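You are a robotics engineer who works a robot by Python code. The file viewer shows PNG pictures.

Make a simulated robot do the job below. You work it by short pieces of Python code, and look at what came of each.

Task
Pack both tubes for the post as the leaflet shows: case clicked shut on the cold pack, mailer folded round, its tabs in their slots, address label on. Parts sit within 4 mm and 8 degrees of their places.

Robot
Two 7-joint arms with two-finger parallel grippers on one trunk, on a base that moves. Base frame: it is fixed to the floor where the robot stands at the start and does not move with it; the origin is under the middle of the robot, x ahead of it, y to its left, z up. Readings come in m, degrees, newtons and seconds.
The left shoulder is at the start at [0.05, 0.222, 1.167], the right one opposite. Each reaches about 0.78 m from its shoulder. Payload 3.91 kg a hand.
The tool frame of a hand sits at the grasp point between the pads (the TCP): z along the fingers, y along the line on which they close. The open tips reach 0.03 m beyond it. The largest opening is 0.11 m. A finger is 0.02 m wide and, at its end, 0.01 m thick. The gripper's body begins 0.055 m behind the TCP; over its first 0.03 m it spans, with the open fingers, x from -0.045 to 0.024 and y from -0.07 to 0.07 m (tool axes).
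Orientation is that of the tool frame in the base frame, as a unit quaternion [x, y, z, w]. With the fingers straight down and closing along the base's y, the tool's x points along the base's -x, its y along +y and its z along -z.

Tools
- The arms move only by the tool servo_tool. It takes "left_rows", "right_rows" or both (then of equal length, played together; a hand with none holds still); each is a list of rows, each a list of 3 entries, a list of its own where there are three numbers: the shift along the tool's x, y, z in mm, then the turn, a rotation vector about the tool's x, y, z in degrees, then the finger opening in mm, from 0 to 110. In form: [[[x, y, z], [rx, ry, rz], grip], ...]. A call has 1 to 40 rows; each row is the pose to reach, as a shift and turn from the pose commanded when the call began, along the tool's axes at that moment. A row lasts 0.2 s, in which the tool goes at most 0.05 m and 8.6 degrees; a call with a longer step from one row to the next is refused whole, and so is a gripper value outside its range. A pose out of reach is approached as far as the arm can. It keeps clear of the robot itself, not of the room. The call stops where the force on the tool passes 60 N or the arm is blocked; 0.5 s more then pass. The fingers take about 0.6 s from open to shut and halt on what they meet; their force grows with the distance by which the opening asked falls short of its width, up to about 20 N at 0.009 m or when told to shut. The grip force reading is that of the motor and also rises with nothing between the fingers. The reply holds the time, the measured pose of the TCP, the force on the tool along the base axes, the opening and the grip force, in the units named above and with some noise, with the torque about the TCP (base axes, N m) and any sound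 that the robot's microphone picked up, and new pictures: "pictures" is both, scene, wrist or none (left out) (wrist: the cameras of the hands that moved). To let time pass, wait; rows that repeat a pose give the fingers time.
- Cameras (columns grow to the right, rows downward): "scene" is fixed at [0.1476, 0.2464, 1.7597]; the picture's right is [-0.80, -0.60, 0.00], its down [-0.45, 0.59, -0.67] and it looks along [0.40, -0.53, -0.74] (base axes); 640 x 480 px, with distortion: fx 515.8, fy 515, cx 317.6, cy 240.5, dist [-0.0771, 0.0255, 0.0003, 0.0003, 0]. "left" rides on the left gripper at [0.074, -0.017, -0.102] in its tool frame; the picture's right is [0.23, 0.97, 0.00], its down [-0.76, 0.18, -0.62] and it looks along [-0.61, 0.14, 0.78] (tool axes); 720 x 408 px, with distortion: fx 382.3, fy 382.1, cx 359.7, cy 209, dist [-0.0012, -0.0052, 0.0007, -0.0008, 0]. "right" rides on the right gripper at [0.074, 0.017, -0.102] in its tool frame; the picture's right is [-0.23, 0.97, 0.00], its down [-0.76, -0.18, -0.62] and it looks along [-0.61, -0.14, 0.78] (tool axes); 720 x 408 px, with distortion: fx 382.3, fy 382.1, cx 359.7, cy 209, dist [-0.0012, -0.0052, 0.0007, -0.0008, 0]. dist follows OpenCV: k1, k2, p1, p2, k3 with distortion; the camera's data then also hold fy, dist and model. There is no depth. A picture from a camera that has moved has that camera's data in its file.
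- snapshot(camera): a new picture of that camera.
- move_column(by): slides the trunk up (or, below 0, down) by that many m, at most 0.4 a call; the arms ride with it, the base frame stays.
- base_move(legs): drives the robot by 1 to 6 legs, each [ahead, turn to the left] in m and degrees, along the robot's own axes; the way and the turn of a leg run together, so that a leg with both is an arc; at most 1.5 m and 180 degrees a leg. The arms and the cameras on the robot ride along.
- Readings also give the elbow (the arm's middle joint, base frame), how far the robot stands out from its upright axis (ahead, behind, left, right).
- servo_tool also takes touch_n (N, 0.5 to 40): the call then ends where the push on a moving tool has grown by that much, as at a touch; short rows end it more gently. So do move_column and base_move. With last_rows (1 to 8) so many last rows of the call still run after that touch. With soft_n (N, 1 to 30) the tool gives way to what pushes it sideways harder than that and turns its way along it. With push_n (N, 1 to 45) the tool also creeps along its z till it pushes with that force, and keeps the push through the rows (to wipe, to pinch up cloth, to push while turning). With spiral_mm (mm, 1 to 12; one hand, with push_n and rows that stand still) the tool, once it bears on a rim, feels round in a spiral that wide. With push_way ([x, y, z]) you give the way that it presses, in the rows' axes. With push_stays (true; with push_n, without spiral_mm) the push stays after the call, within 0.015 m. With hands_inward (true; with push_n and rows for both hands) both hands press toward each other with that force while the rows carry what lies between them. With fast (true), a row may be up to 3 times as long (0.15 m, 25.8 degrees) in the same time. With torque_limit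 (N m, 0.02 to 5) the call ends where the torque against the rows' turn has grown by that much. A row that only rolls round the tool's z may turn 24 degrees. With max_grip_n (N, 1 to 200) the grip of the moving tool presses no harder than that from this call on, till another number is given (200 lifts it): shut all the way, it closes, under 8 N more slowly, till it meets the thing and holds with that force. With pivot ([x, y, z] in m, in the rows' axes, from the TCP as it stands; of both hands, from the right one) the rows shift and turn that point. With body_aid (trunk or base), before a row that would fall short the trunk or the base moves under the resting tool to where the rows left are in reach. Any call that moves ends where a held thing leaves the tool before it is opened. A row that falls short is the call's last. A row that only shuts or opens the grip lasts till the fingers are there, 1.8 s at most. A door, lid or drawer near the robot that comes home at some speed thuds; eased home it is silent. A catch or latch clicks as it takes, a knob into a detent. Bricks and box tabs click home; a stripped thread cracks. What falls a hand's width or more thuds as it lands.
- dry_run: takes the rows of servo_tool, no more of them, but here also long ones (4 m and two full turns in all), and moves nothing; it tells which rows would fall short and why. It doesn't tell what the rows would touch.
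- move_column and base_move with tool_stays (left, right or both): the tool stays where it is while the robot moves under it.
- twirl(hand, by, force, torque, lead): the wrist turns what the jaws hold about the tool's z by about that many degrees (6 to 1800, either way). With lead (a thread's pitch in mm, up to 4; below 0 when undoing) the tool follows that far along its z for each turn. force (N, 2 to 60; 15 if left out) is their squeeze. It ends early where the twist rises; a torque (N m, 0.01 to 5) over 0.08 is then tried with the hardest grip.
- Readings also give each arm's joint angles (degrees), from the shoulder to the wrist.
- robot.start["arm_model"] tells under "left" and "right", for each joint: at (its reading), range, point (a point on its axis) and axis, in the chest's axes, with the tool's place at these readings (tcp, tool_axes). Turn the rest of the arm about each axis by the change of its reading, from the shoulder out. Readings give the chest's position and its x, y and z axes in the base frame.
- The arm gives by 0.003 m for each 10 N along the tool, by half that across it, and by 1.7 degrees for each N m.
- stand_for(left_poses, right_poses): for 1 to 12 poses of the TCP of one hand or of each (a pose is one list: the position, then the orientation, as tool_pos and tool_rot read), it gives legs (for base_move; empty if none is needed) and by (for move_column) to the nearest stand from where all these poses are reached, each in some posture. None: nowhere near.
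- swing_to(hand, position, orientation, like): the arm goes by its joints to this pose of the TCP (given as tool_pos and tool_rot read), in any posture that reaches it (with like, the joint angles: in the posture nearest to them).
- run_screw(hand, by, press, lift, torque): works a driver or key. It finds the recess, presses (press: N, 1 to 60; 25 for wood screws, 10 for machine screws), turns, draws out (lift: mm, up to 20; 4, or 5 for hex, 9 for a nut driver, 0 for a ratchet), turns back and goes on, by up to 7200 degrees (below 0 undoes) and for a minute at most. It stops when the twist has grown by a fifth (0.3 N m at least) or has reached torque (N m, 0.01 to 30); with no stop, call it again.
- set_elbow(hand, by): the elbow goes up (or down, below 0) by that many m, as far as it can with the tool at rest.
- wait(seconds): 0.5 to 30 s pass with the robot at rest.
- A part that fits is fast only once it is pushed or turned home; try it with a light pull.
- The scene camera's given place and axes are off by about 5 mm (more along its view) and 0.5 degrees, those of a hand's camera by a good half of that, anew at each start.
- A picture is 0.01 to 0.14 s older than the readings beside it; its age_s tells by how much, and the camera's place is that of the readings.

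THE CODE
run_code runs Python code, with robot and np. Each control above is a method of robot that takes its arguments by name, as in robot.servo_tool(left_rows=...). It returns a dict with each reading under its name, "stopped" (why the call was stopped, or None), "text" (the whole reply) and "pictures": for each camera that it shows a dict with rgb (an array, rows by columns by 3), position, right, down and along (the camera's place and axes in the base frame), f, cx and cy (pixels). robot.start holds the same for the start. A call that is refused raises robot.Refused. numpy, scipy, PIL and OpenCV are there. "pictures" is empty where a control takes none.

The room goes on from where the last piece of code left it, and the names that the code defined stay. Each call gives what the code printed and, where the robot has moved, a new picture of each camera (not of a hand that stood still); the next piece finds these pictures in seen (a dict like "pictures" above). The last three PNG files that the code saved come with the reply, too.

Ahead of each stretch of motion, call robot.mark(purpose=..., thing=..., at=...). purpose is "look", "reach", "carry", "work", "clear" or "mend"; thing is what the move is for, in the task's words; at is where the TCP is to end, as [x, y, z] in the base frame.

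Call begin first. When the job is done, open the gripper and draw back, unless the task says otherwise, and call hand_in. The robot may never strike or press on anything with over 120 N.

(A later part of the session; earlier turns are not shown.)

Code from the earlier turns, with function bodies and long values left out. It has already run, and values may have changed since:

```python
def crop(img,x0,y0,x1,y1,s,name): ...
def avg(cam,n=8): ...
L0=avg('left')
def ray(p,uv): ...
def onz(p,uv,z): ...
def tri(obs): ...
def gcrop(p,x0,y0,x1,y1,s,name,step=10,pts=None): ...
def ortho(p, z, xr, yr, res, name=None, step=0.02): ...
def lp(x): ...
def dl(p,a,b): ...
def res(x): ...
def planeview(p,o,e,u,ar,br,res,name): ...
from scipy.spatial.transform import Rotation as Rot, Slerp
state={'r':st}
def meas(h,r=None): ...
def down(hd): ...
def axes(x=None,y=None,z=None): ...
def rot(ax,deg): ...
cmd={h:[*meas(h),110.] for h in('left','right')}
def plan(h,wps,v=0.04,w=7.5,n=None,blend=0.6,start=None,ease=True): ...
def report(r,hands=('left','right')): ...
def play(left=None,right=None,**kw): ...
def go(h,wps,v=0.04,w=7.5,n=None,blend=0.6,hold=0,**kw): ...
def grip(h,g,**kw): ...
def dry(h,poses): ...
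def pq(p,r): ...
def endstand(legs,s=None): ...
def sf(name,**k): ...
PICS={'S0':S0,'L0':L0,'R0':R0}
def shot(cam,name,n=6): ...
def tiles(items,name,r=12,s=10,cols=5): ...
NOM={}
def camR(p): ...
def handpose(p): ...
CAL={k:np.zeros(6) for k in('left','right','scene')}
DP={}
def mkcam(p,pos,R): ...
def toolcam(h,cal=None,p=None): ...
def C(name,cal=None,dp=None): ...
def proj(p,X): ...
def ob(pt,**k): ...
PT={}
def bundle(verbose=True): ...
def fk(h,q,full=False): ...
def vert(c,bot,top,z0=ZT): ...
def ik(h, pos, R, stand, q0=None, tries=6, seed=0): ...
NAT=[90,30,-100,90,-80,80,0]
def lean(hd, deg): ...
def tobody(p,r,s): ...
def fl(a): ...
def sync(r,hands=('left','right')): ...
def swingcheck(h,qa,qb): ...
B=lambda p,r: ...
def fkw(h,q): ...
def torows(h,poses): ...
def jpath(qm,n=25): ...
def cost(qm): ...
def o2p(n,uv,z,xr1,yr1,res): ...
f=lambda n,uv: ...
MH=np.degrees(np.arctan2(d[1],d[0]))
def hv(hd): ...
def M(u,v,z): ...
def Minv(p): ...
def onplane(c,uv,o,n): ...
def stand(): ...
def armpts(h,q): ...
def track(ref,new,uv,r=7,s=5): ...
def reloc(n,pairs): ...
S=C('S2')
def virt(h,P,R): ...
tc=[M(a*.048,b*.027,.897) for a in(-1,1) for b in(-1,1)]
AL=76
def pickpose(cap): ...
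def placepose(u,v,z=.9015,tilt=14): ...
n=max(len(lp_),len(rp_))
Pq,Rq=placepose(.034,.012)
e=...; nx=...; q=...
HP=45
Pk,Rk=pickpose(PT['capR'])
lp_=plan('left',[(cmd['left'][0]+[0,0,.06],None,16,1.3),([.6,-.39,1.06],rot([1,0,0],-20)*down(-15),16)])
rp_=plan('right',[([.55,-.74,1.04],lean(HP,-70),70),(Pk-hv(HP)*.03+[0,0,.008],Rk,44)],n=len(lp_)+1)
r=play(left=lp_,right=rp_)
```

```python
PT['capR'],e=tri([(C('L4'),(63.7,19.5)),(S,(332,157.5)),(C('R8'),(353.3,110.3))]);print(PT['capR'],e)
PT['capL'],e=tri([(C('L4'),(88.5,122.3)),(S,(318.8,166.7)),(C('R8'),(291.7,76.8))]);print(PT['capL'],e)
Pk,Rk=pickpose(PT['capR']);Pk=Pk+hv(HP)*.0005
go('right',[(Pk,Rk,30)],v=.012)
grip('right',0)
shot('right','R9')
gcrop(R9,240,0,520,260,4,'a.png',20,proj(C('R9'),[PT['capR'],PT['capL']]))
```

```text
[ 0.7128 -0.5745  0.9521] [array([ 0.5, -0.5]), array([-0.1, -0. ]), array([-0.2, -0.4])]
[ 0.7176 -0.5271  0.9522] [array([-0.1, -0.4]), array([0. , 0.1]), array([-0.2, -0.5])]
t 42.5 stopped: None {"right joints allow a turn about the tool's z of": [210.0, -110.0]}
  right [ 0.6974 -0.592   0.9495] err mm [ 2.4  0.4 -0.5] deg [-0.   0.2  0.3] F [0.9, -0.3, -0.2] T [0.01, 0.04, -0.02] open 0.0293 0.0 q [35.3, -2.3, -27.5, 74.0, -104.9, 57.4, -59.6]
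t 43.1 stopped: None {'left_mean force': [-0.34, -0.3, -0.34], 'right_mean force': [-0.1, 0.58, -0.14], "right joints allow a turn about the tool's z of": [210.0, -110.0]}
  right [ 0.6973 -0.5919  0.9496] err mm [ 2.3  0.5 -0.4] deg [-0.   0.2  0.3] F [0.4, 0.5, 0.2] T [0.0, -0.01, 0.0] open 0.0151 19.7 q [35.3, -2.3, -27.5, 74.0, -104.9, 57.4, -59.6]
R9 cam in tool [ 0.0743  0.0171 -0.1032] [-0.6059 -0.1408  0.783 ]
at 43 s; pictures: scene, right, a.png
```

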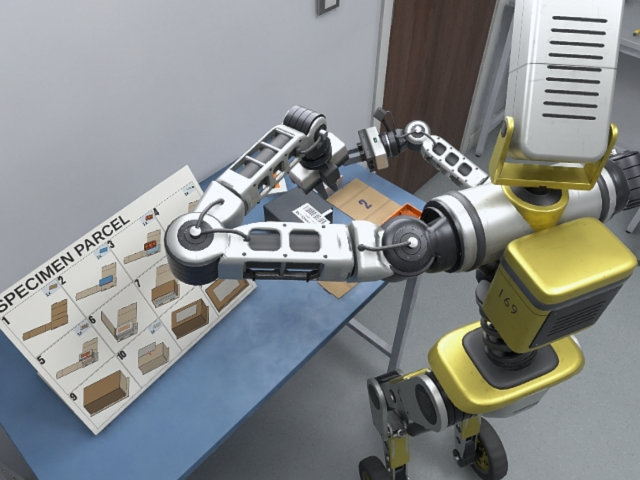

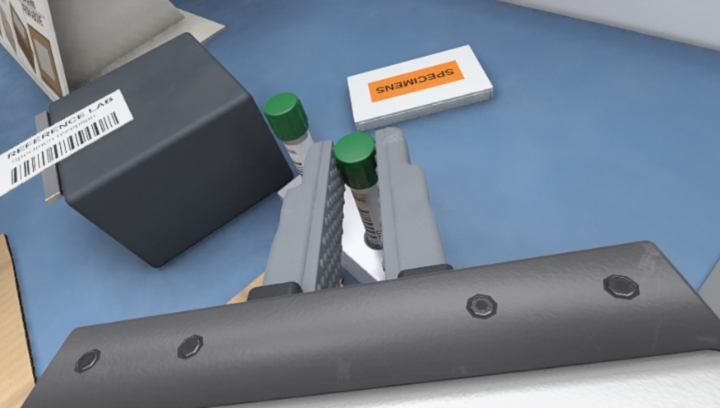

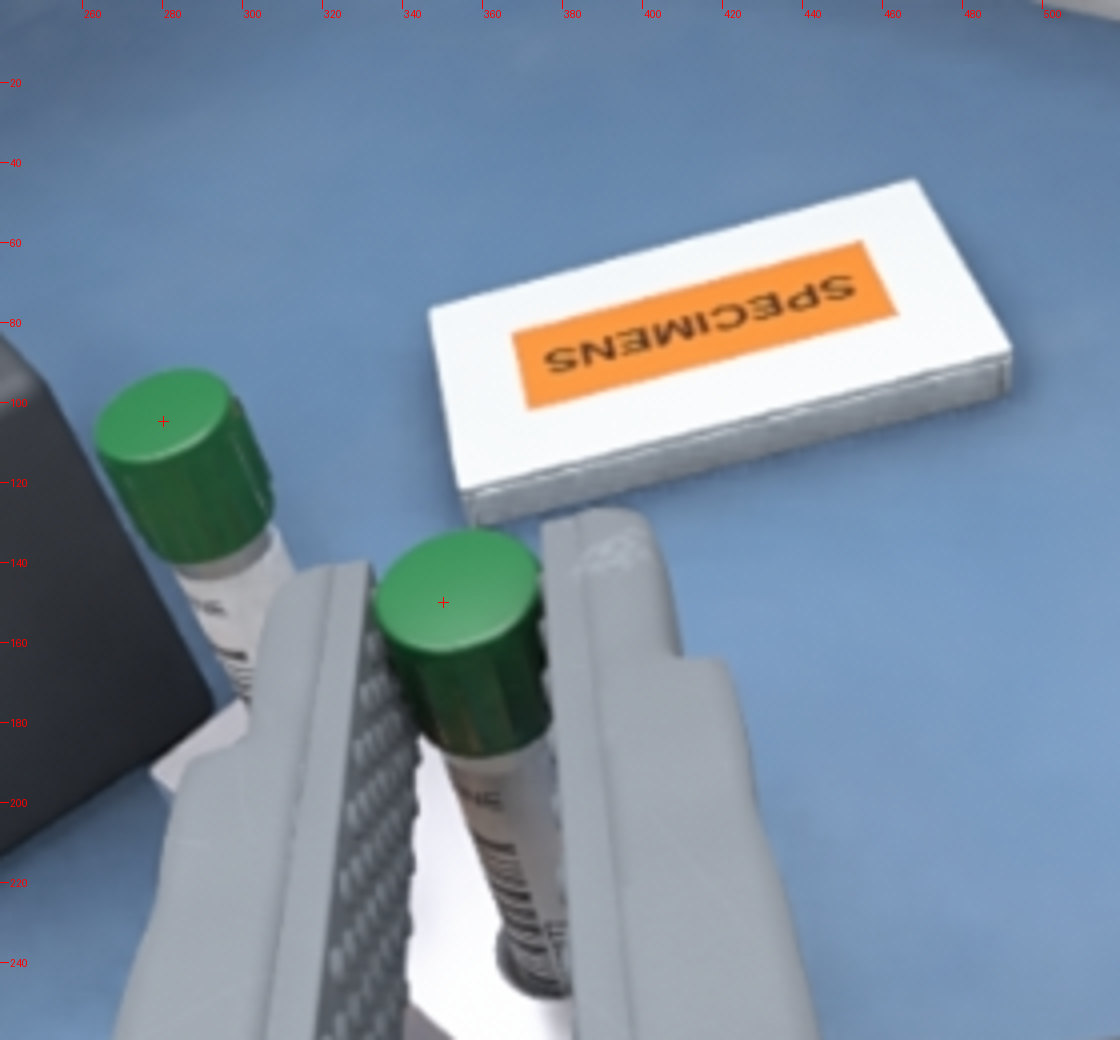

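```python
Pq,Rq=placepose(.034,-.012)
robot.mark(purpose='carry',thing='first tube',at=fl(Pq))
go('right',[(Pk+[0,0,.055],None,None,2.6),([.6,-.61,1.02],lean(-15,-35),None),(Pq+[0,0,.05],lean(MH+6,-3),None),(Pq+[0,0,.026],Rq,None,2)],w=7.2,blend=.5)
shot('left','L13');shot('right','R10')
gcrop(R10,240,0,520,280,4,'a.png',20,proj(C('R10'),tc))
gcrop(L13,390,90,570,240,6,'b.png',20,proj(C('L13'),tc))
```

```text
t 49.1 stopped: None {"right joints allow a turn about the tool's z of": [10.0, -330.0]}
  right [ 0.474  -0.5837  0.953 ] err mm [-0.3 -0.1 -1. ] deg [ 0.2 -0.2  0. ] F [-0.8, -0.6, 0.2] T [-0.04, -0.02, -0.01] open 0.0151 20.3 q [75.8, 17.0, -80.7, 112.7, -100.8, 99.6, 159.0]
L13 cam in tool [ 0.0722 -0.0166 -0.1037] [-0.6069  0.1426  0.7819]
R10 cam in tool [ 0.0746  0.0176 -0.1032] [-0.606  -0.1413  0.7828]
at 49 s; pictures: scene, right, a.png, b.png
```

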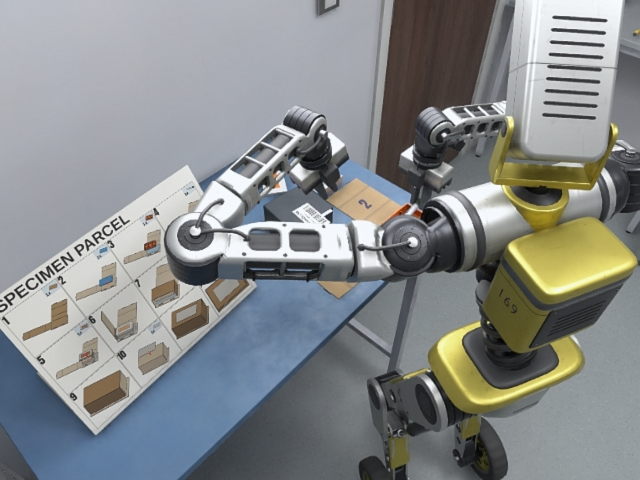

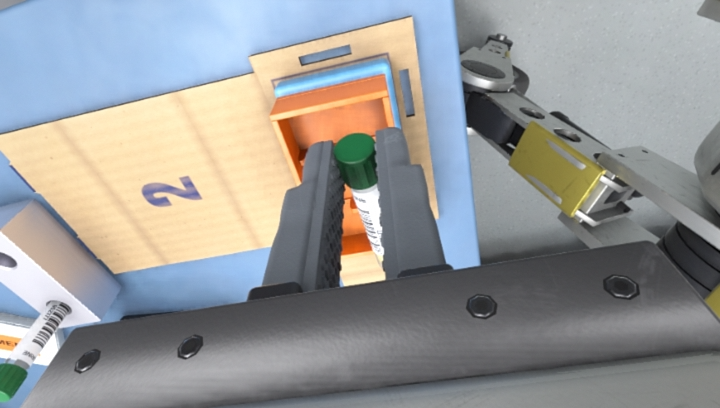

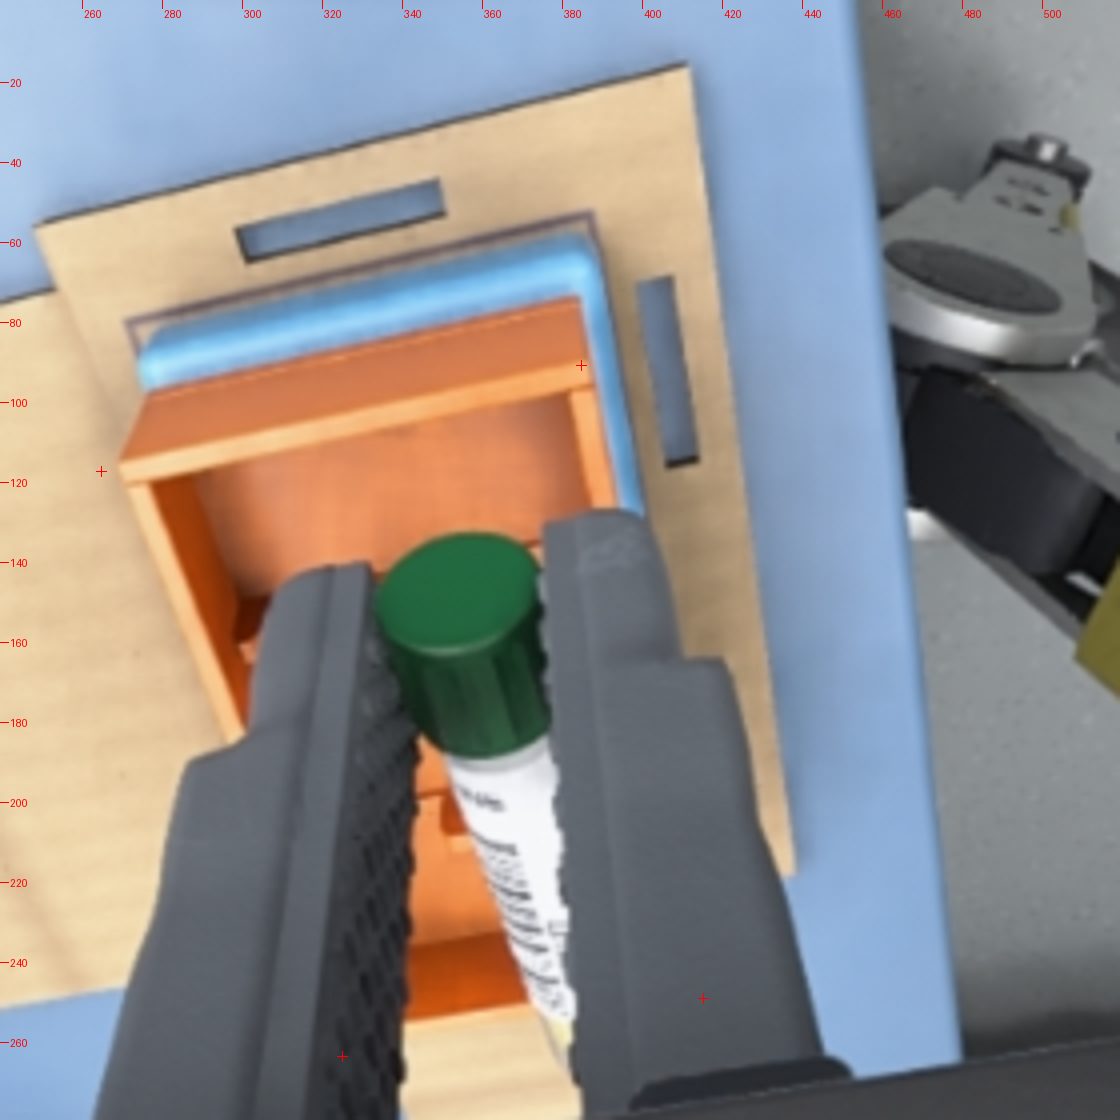

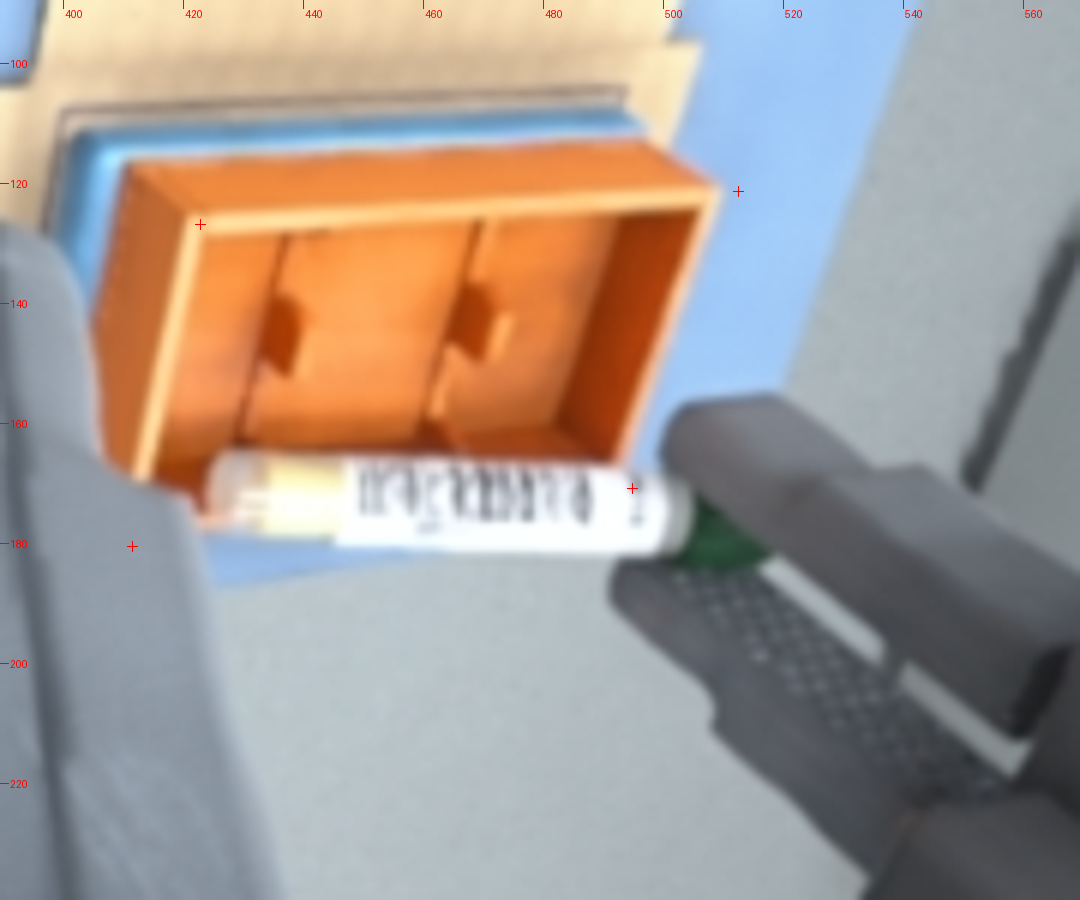

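```python
TU,TV=-.0004,-.0002
def tcn(a,b): return M(TU+a*.048,TV+b*.027,.897)
reloc('R10',[(PT['oFR'],(270.8,79.3)),(PT['oNR'],(387.3,52.3)),(PT['bNR'],(411.8,15.8)),(PT['bNL'],(438.3,218.3)),(tcn(1,1),(269,115.7)),(tcn(1,-1),(387,89))])
LREF=[(PT['oFL'],(399.2,108)),(PT['oFR'],(493.5,104.2)),(tcn(-1,1),(420,125.3)),(tcn(1,1),(509.7,120.3))]
reloc('L13',LREF)
def hpose(n):
    P,R=handpose(PICS[n]);d=DP.get(n,np.zeros(6));return P+d[:3],Rot.from_rotvec(d[3:])*R
P,R=hpose('R10');print('TCP',Minv(P),'cmd',Minv(cmd['right'][0]))
ny=R.apply([0,1,0])
cap=onplane(C('R10'),[(354.2,147.3)],P,ny)[0];bot=onplane(C('L13'),[(430.5,171.3),(500,174.3)],P,ny)
print(Minv(cap),Minv(bot),R.inv().apply(cap-P),R.inv().apply(bot-P),np.linalg.norm(cap-bot[0])+.0065)
print('slot1',Minv(onz(C('R10'),[(298,56.5),(349.3,44),(351,53.3),(300.7,65.5)],.8624)))
print('slot2',Minv(onz(C('R10'),[(398.7,70),(407.7,68),(414,115),(405.5,116.5)],.8624)))
print('base',Minv(onz(C('R10'),[(247.7,56.3),(253,72.5)],.8624)))
print('post',Minv(onz(C('L13'),[(472,141.5),(469.3,149.7),(440,144),(437.5,152.3)],.8875)))
```

```text
reloc R10 [ 1.1  0.4  0.9 -3.2  0.7 -0.6] 2.1
reloc L13 [-0.5 -0.9  1.2 -2.1  0.1  0.7] 1.9
TCP [ 0.0337 -0.0114  0.9543] cmd [ 0.034 -0.012  0.954]
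[ 0.0409 -0.0114  0.9288] [[-0.0366 -0.0114  0.9101]
 [ 0.0273 -0.0114  0.9276]] [ 0.0072 -0.      0.0255] [[-0.0704 -0.      0.0441]
 [-0.0064 -0.      0.0267]] 0.08624756104858845
slot1 [[ 0.0603  0.0131  0.8624]
 [ 0.0603 -0.0128  0.8624]
 [ 0.0559 -0.0126  0.8624]
 [ 0.0558  0.0132  0.8624]]
slot2 [[ 0.0428 -0.034   0.8624]
 [ 0.0427 -0.0385  0.8624]
 [ 0.0171 -0.0382  0.8624]
 [ 0.0172 -0.0335  0.8624]]
base [[0.0658 0.0371 0.8624]
 [0.0578 0.0377 0.8624]]
post [[ 0.0189  0.0027  0.8875]
 [ 0.0187 -0.0062  0.8875]
 [-0.0171  0.0028  0.8875]
 [-0.0177 -0.0058  0.8875]]
at 49 s; pictures: none, as the robot has not moved
```

```python
Pq,Rq=placepose(.0338,-.0127)
go('right',[(Pq+[0,0,.018],None,None),(Pq+[0,0,-.0003],None,None)],v=.005,touch_n=3)
shot('left','L14');shot('right','R11')
gcrop(R11,220,0,520,300,3.5,'a.png',20)
gcrop(L14,390,90,570,240,6,'b.png',20)
```

```text
t 50.9 stopped: None {"right joints allow a turn about the tool's z of": [20.0, -330.0]}
  right [ 0.474  -0.5822  0.9287] err mm [0.4 1.1 1. ] deg [ 0.4 -0.3  0. ] F [-1.1, 0.6, 2.3] T [0.12, 0.0, 0.01] open 0.0151 19.9 q [73.2, 17.4, -83.1, 112.3, -104.3, 97.1, 158.1]
L14 cam in tool [ 0.0722 -0.0165 -0.1036] [-0.6065  0.1426  0.7822]
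R11 cam in tool [ 0.0759  0.0178 -0.1016] [-0.6068 -0.1407  0.7823]
at 51 s; pictures: scene, right, a.png, b.png
```

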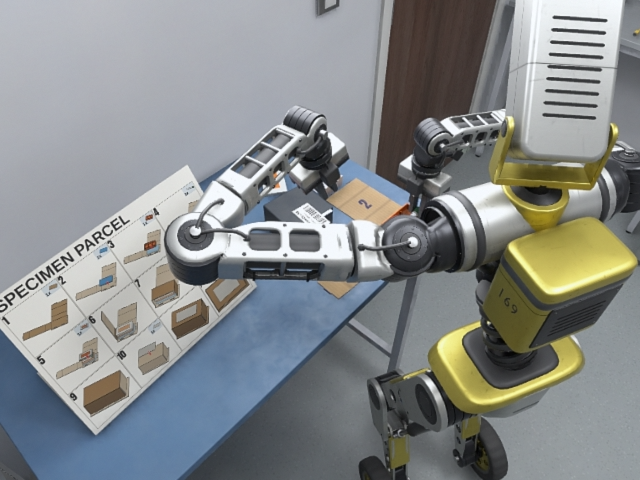

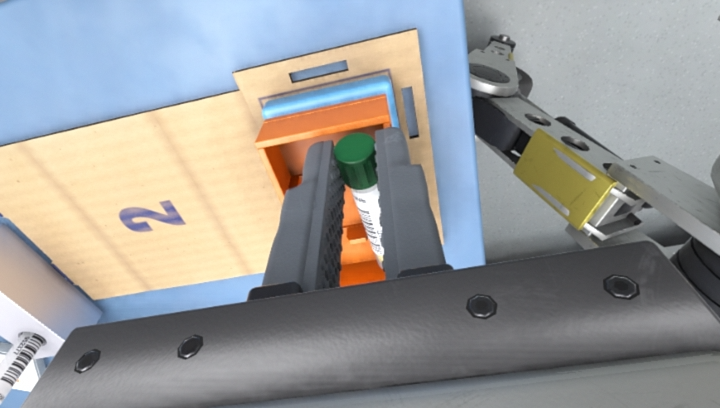

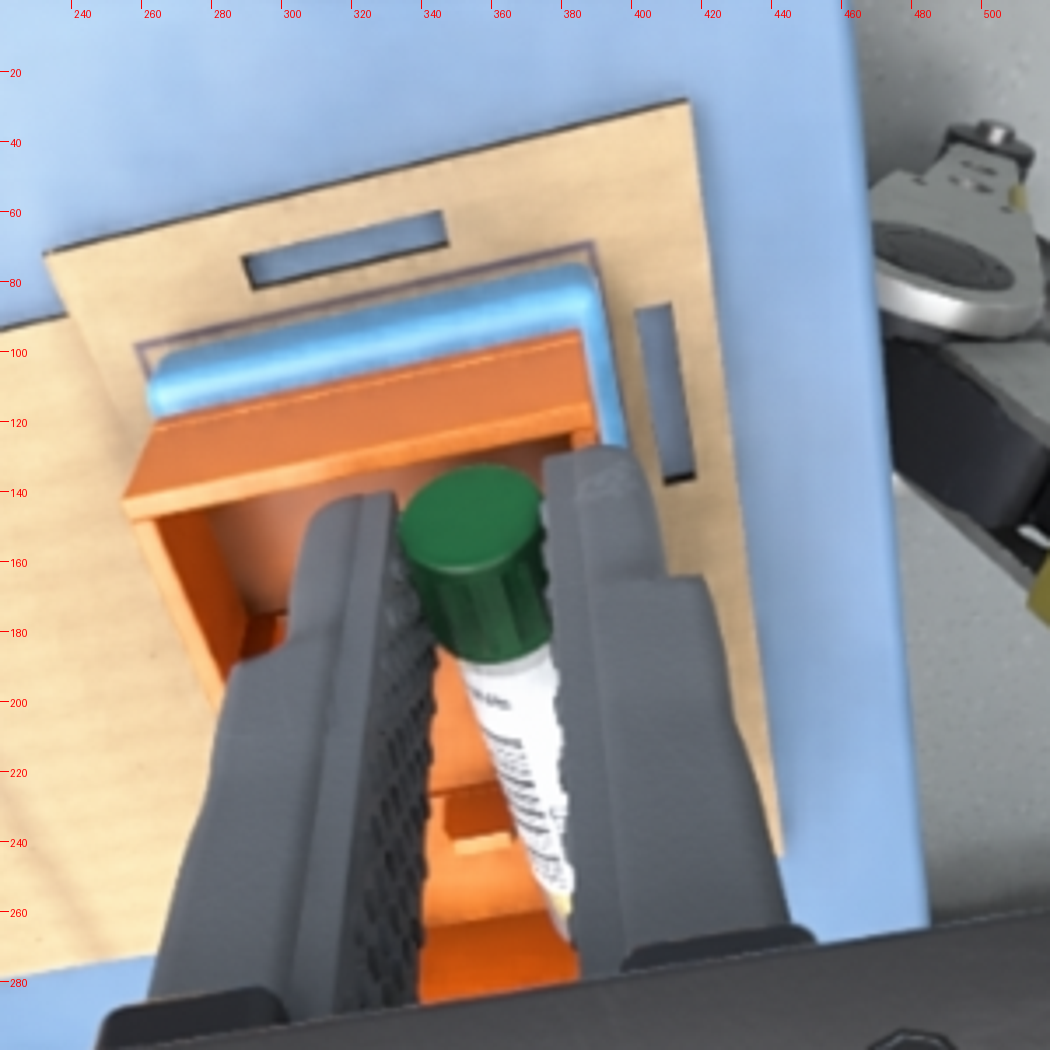

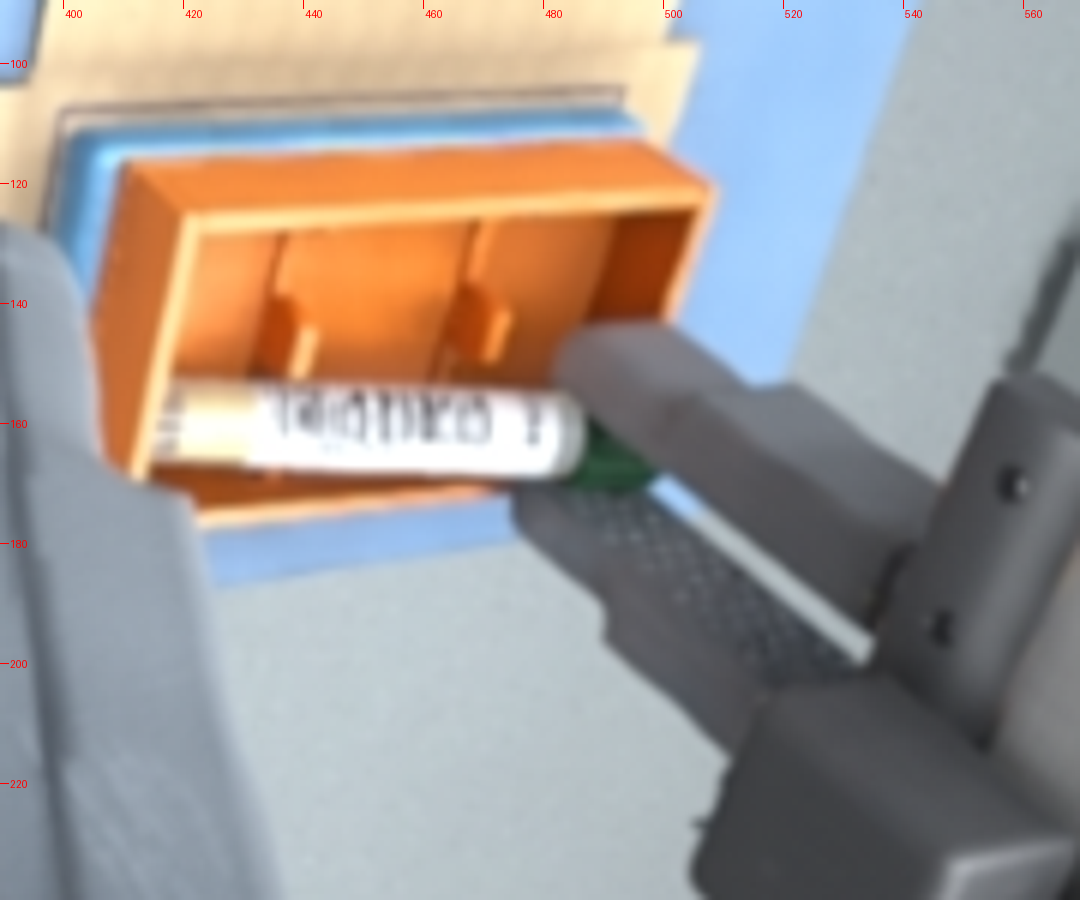

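```python
robot.mark(purpose='clear',thing='first tube',at=fl(Pq+[0,0,.001]))
P0,R0_=cmd['right'][:2]
play(right=[(P0+[0,0,.0008],R0_,14),(P0+[0,0,.001],R0_,19),(P0+[0,0,.001],R0_,19)])
shot('left','L15');shot('right','R12')
gcrop(R12,220,0,520,300,3.5,'a.png',20)
gcrop(L15,390,90,570,240,6,'b.png',20)
```

```text
t 51.7 stopped: None {"right joints allow a turn about the tool's z of": [20.0, -330.0]}
  right [ 0.4758 -0.5834  0.9285] err mm [ 2.2 -0.1 -0.2] deg [ 0. -0. -0.] F [-0.4, -0.5, -0.2] T [0.01, 0.01, 0.0] open 0.0189 0.2 q [73.4, 17.0, -83.1, 112.0, -104.1, 97.6, 158.4]
L15 cam in tool [ 0.0721 -0.0165 -0.1037] [-0.6067  0.1427  0.7821]
R12 cam in tool [ 0.0734  0.0201 -0.1036] [-0.6068 -0.1417  0.7821]
at 52 s; pictures: scene, right, a.png, b.png
```

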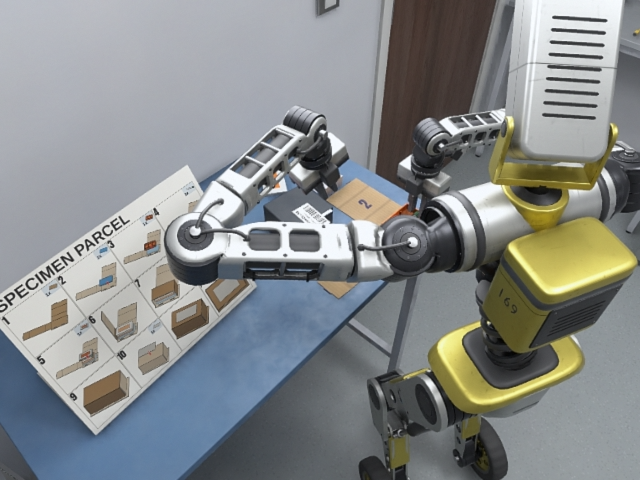

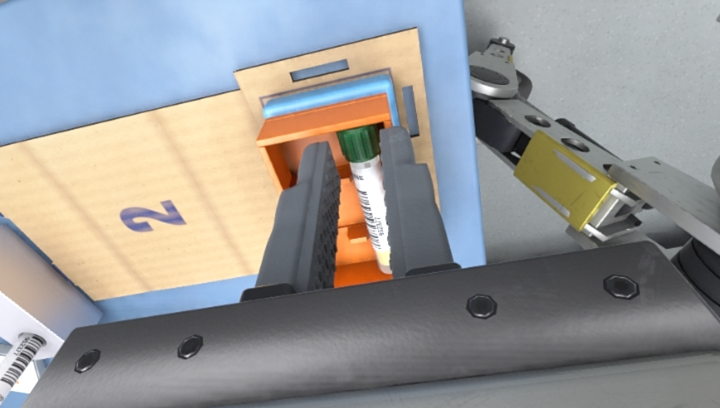

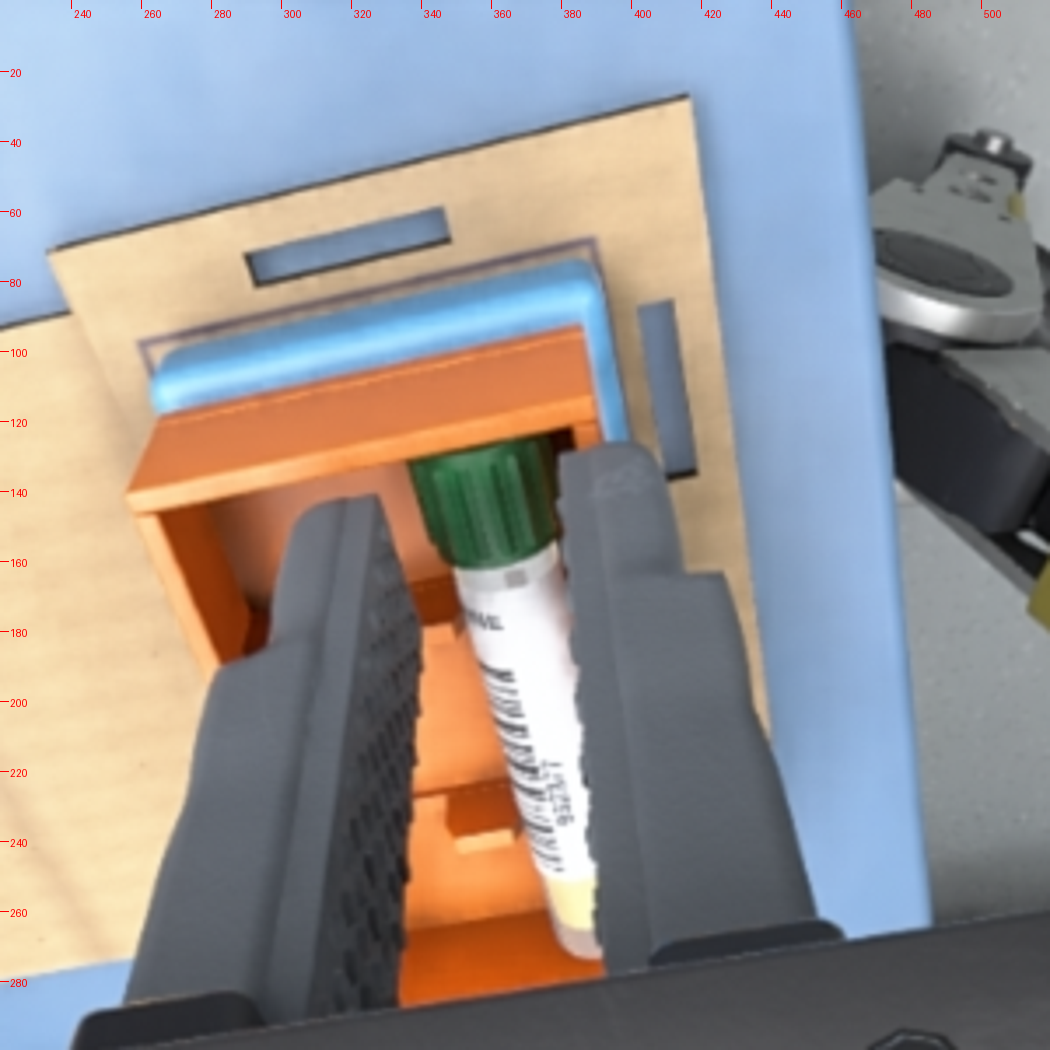

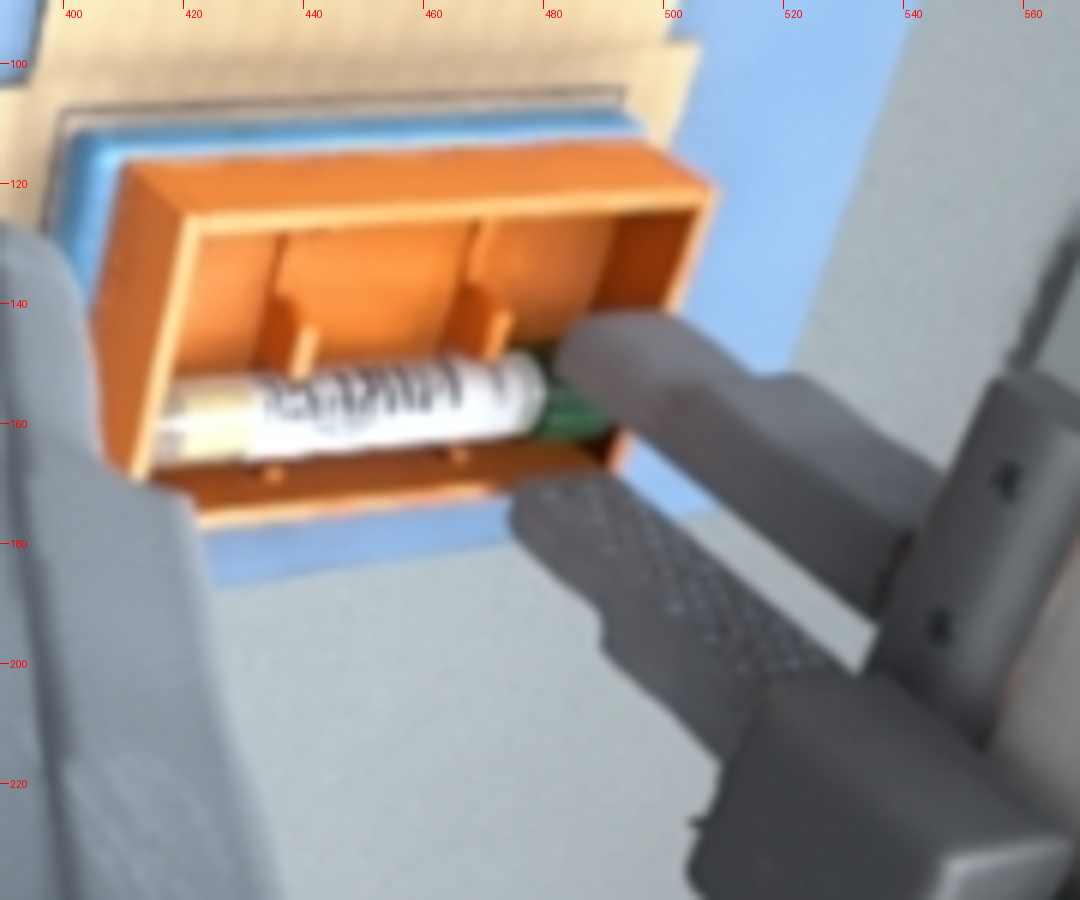

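```python
Pk,Rk=pickpose(PT['capL'])
p=plan('right',[(Pq+[0,0,.04],lean(MH+8,-3),24),([.6,-.62,1.01],lean(-15,-35),36),(Pk-hv(HP)*.03+[0,0,.008],Rk,36),(Pk,Rk,30,2.5)],w=7.2,blend=.5)
t=robot.dry_run(right_rows=torows('right',p))['text'];print(t,len(p))
if 'every' in t:
    robot.mark(purpose='reach',thing='second tube',at=fl(Pk))
    play(right=p);shot('right','R13');shot('left','L16')
    P,R=handpose(R13);print(R.inv().apply(PT['capL']-P))
    gcrop(R13,240,0,520,260,4,'a.png',20,proj(C('R13'),[PT['capL']]))
    gcrop(L16,390,90,540,200,6,'b.png',20)
```

```text
every row is in reach 26
t 57.3 stopped: None {"right joints allow a turn about the tool's z of": [150.0, -230.0]}
  right [ 0.7005 -0.5435  0.9504] err mm [1.1 1.7 0.3] deg [-0.   0.2 -0. ] F [-0.2, -1.4, 0.6] T [0.01, 0.0, 0.0] open 0.0318 0.1 q [81.3, 11.6, -111.1, 76.0, -140.1, -14.3, 43.5]
R13 cam in tool [ 0.0713  0.0161 -0.1039] [-0.605  -0.1421  0.7834]
L16 cam in tool [ 0.0724 -0.0165 -0.1036] [-0.6081  0.1429  0.7809]
[0.009  0.001  0.0233]
at 57 s; pictures: scene, right, a.png, b.png
```

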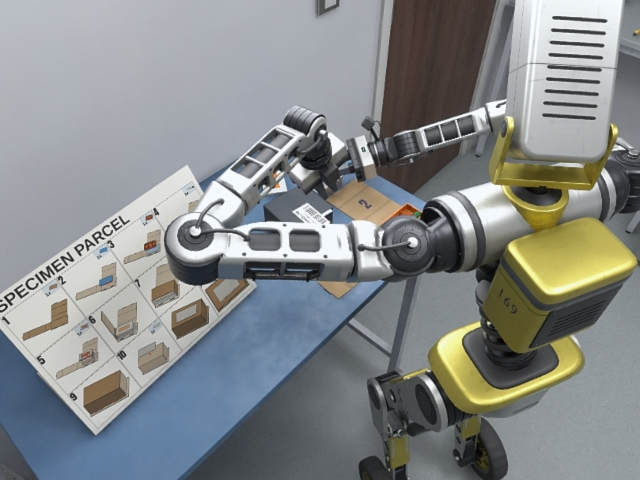

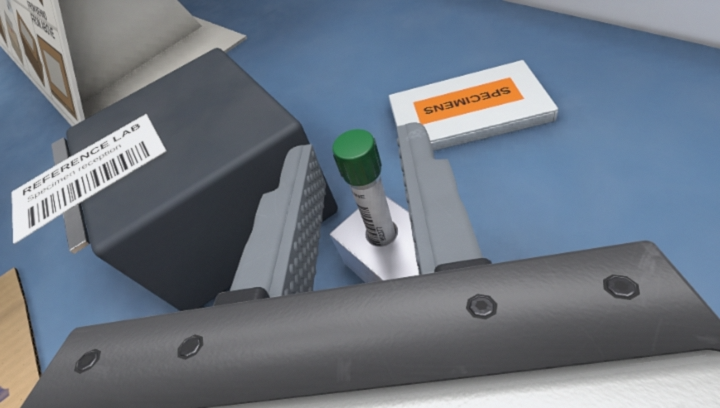

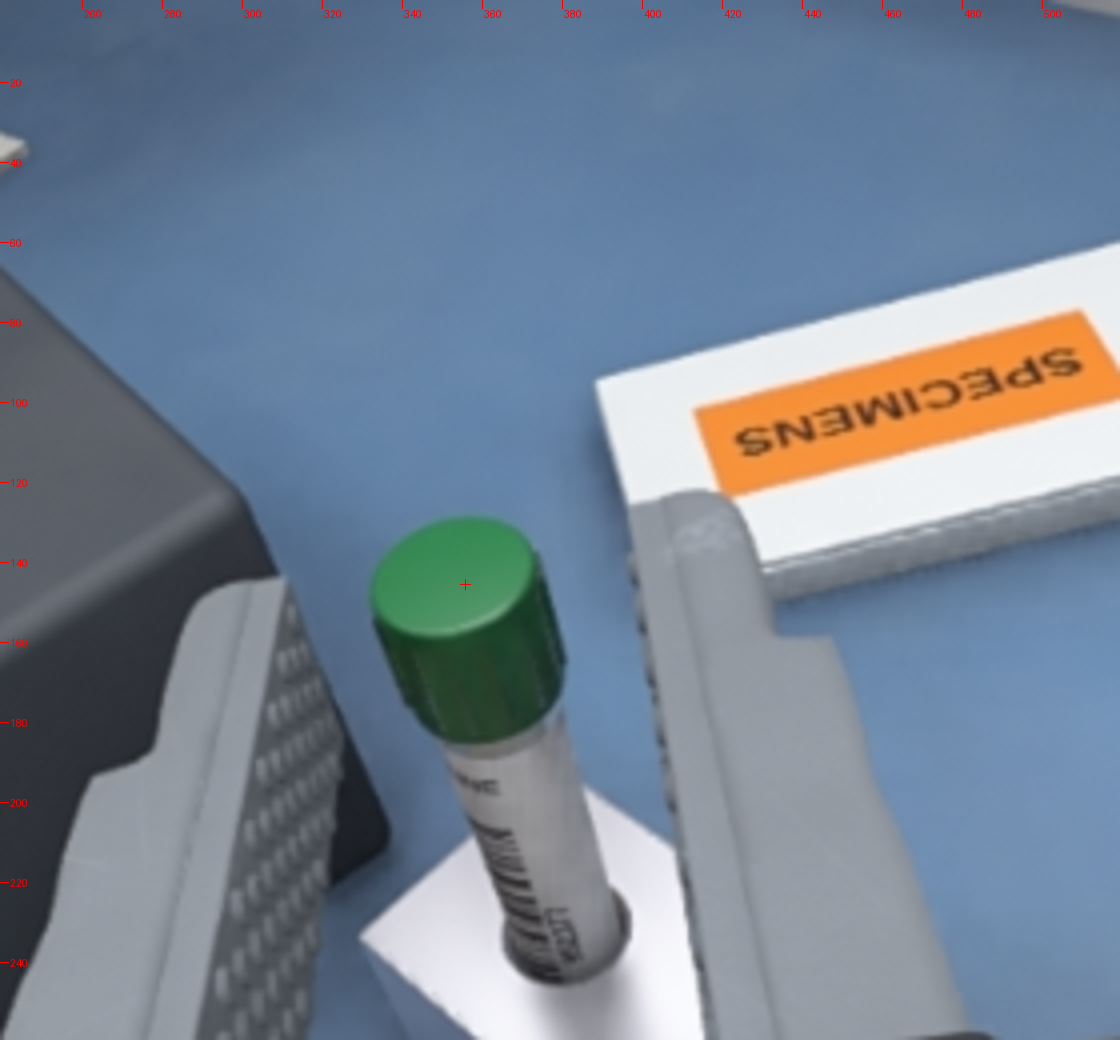

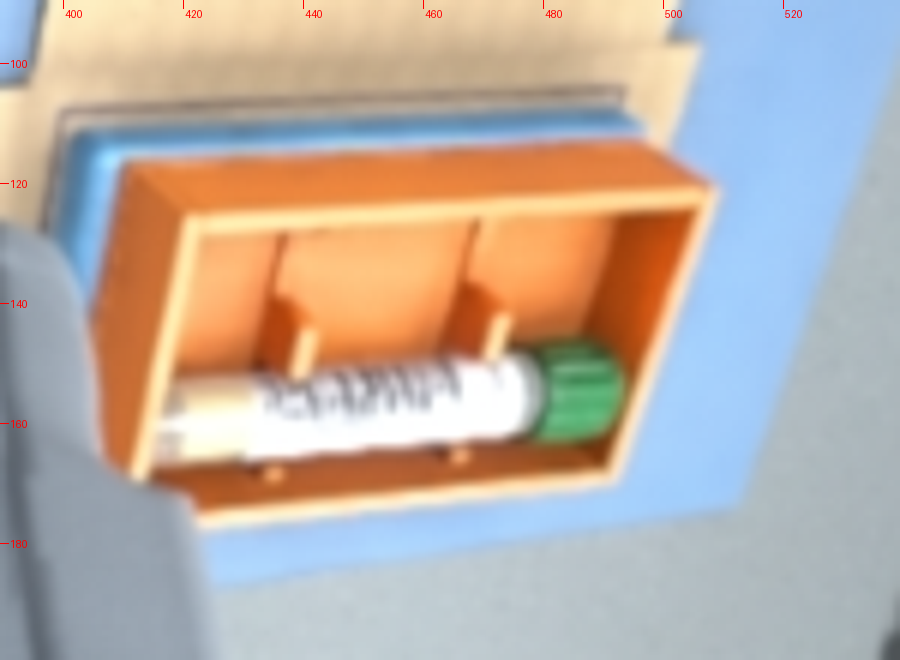

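```python
grip('right',0)
Pq,Rq=placepose(.0330,.0115)
p=plan('right',[(Pk+[0,0,.055],None,None,2.6),([.6,-.59,1.02],lean(-15,-35),None),(Pq+[0,0,.05],lean(MH+6,-3),None),(Pq+[0,0,.024],Rq,None,2)],w=7.2,blend=.5)
t=robot.dry_run(right_rows=torows('right',p))['text'];print(t,len(p))
if 'every' in t:
    robot.mark(purpose='carry',thing='second tube',at=fl(Pq))
    play(right=p);shot('left','L17');shot('right','R14')
    gcrop(R14,240,0,520,280,4,'a.png',20,proj(C('R14'),tc))
    gcrop(L17,390,90,570,240,6,'b.png',20,proj(C('L17'),tc))
```

```text
t 57.9 stopped: None {'left_mean force': [-0.1, -0.33, -0.1], 'right_mean force': [0.05, -0.14, 0.07], "right joints allow a turn about the tool's z of": [150.0, -230.0]}
  right [ 0.7005 -0.5436  0.9505] err mm [1.1 1.6 0.4] deg [-0.   0.2 -0.2] F [1.2, 0.1, 0.2] T [-0.02, -0.02, -0.02] open 0.0151 20.0 q [81.3, 11.6, -111.0, 76.0, -140.1, -14.3, 43.5]
every row is in reach 28
t 64.0 stopped: None {"right joints allow a turn about the tool's z of": [20.0, -320.0]}
  right [ 0.4987 -0.5863  0.9512] err mm [ 1.  -0.6 -0.8] deg [ 0.1  0.2 -0.1] F [-0.6, -0.1, 1.1] T [0.01, -0.03, 0.0] open 0.0151 19.6 q [79.9, 14.9, -84.3, 106.3, -98.4, 95.7, 155.8]
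L17 cam in tool [ 0.0722 -0.0163 -0.1037] [-0.6068  0.1413  0.7822]
R14 cam in tool [ 0.074   0.017  -0.1031] [-0.6067 -0.1437  0.7818]
at 64 s; pictures: scene, right, a.png, b.png
```

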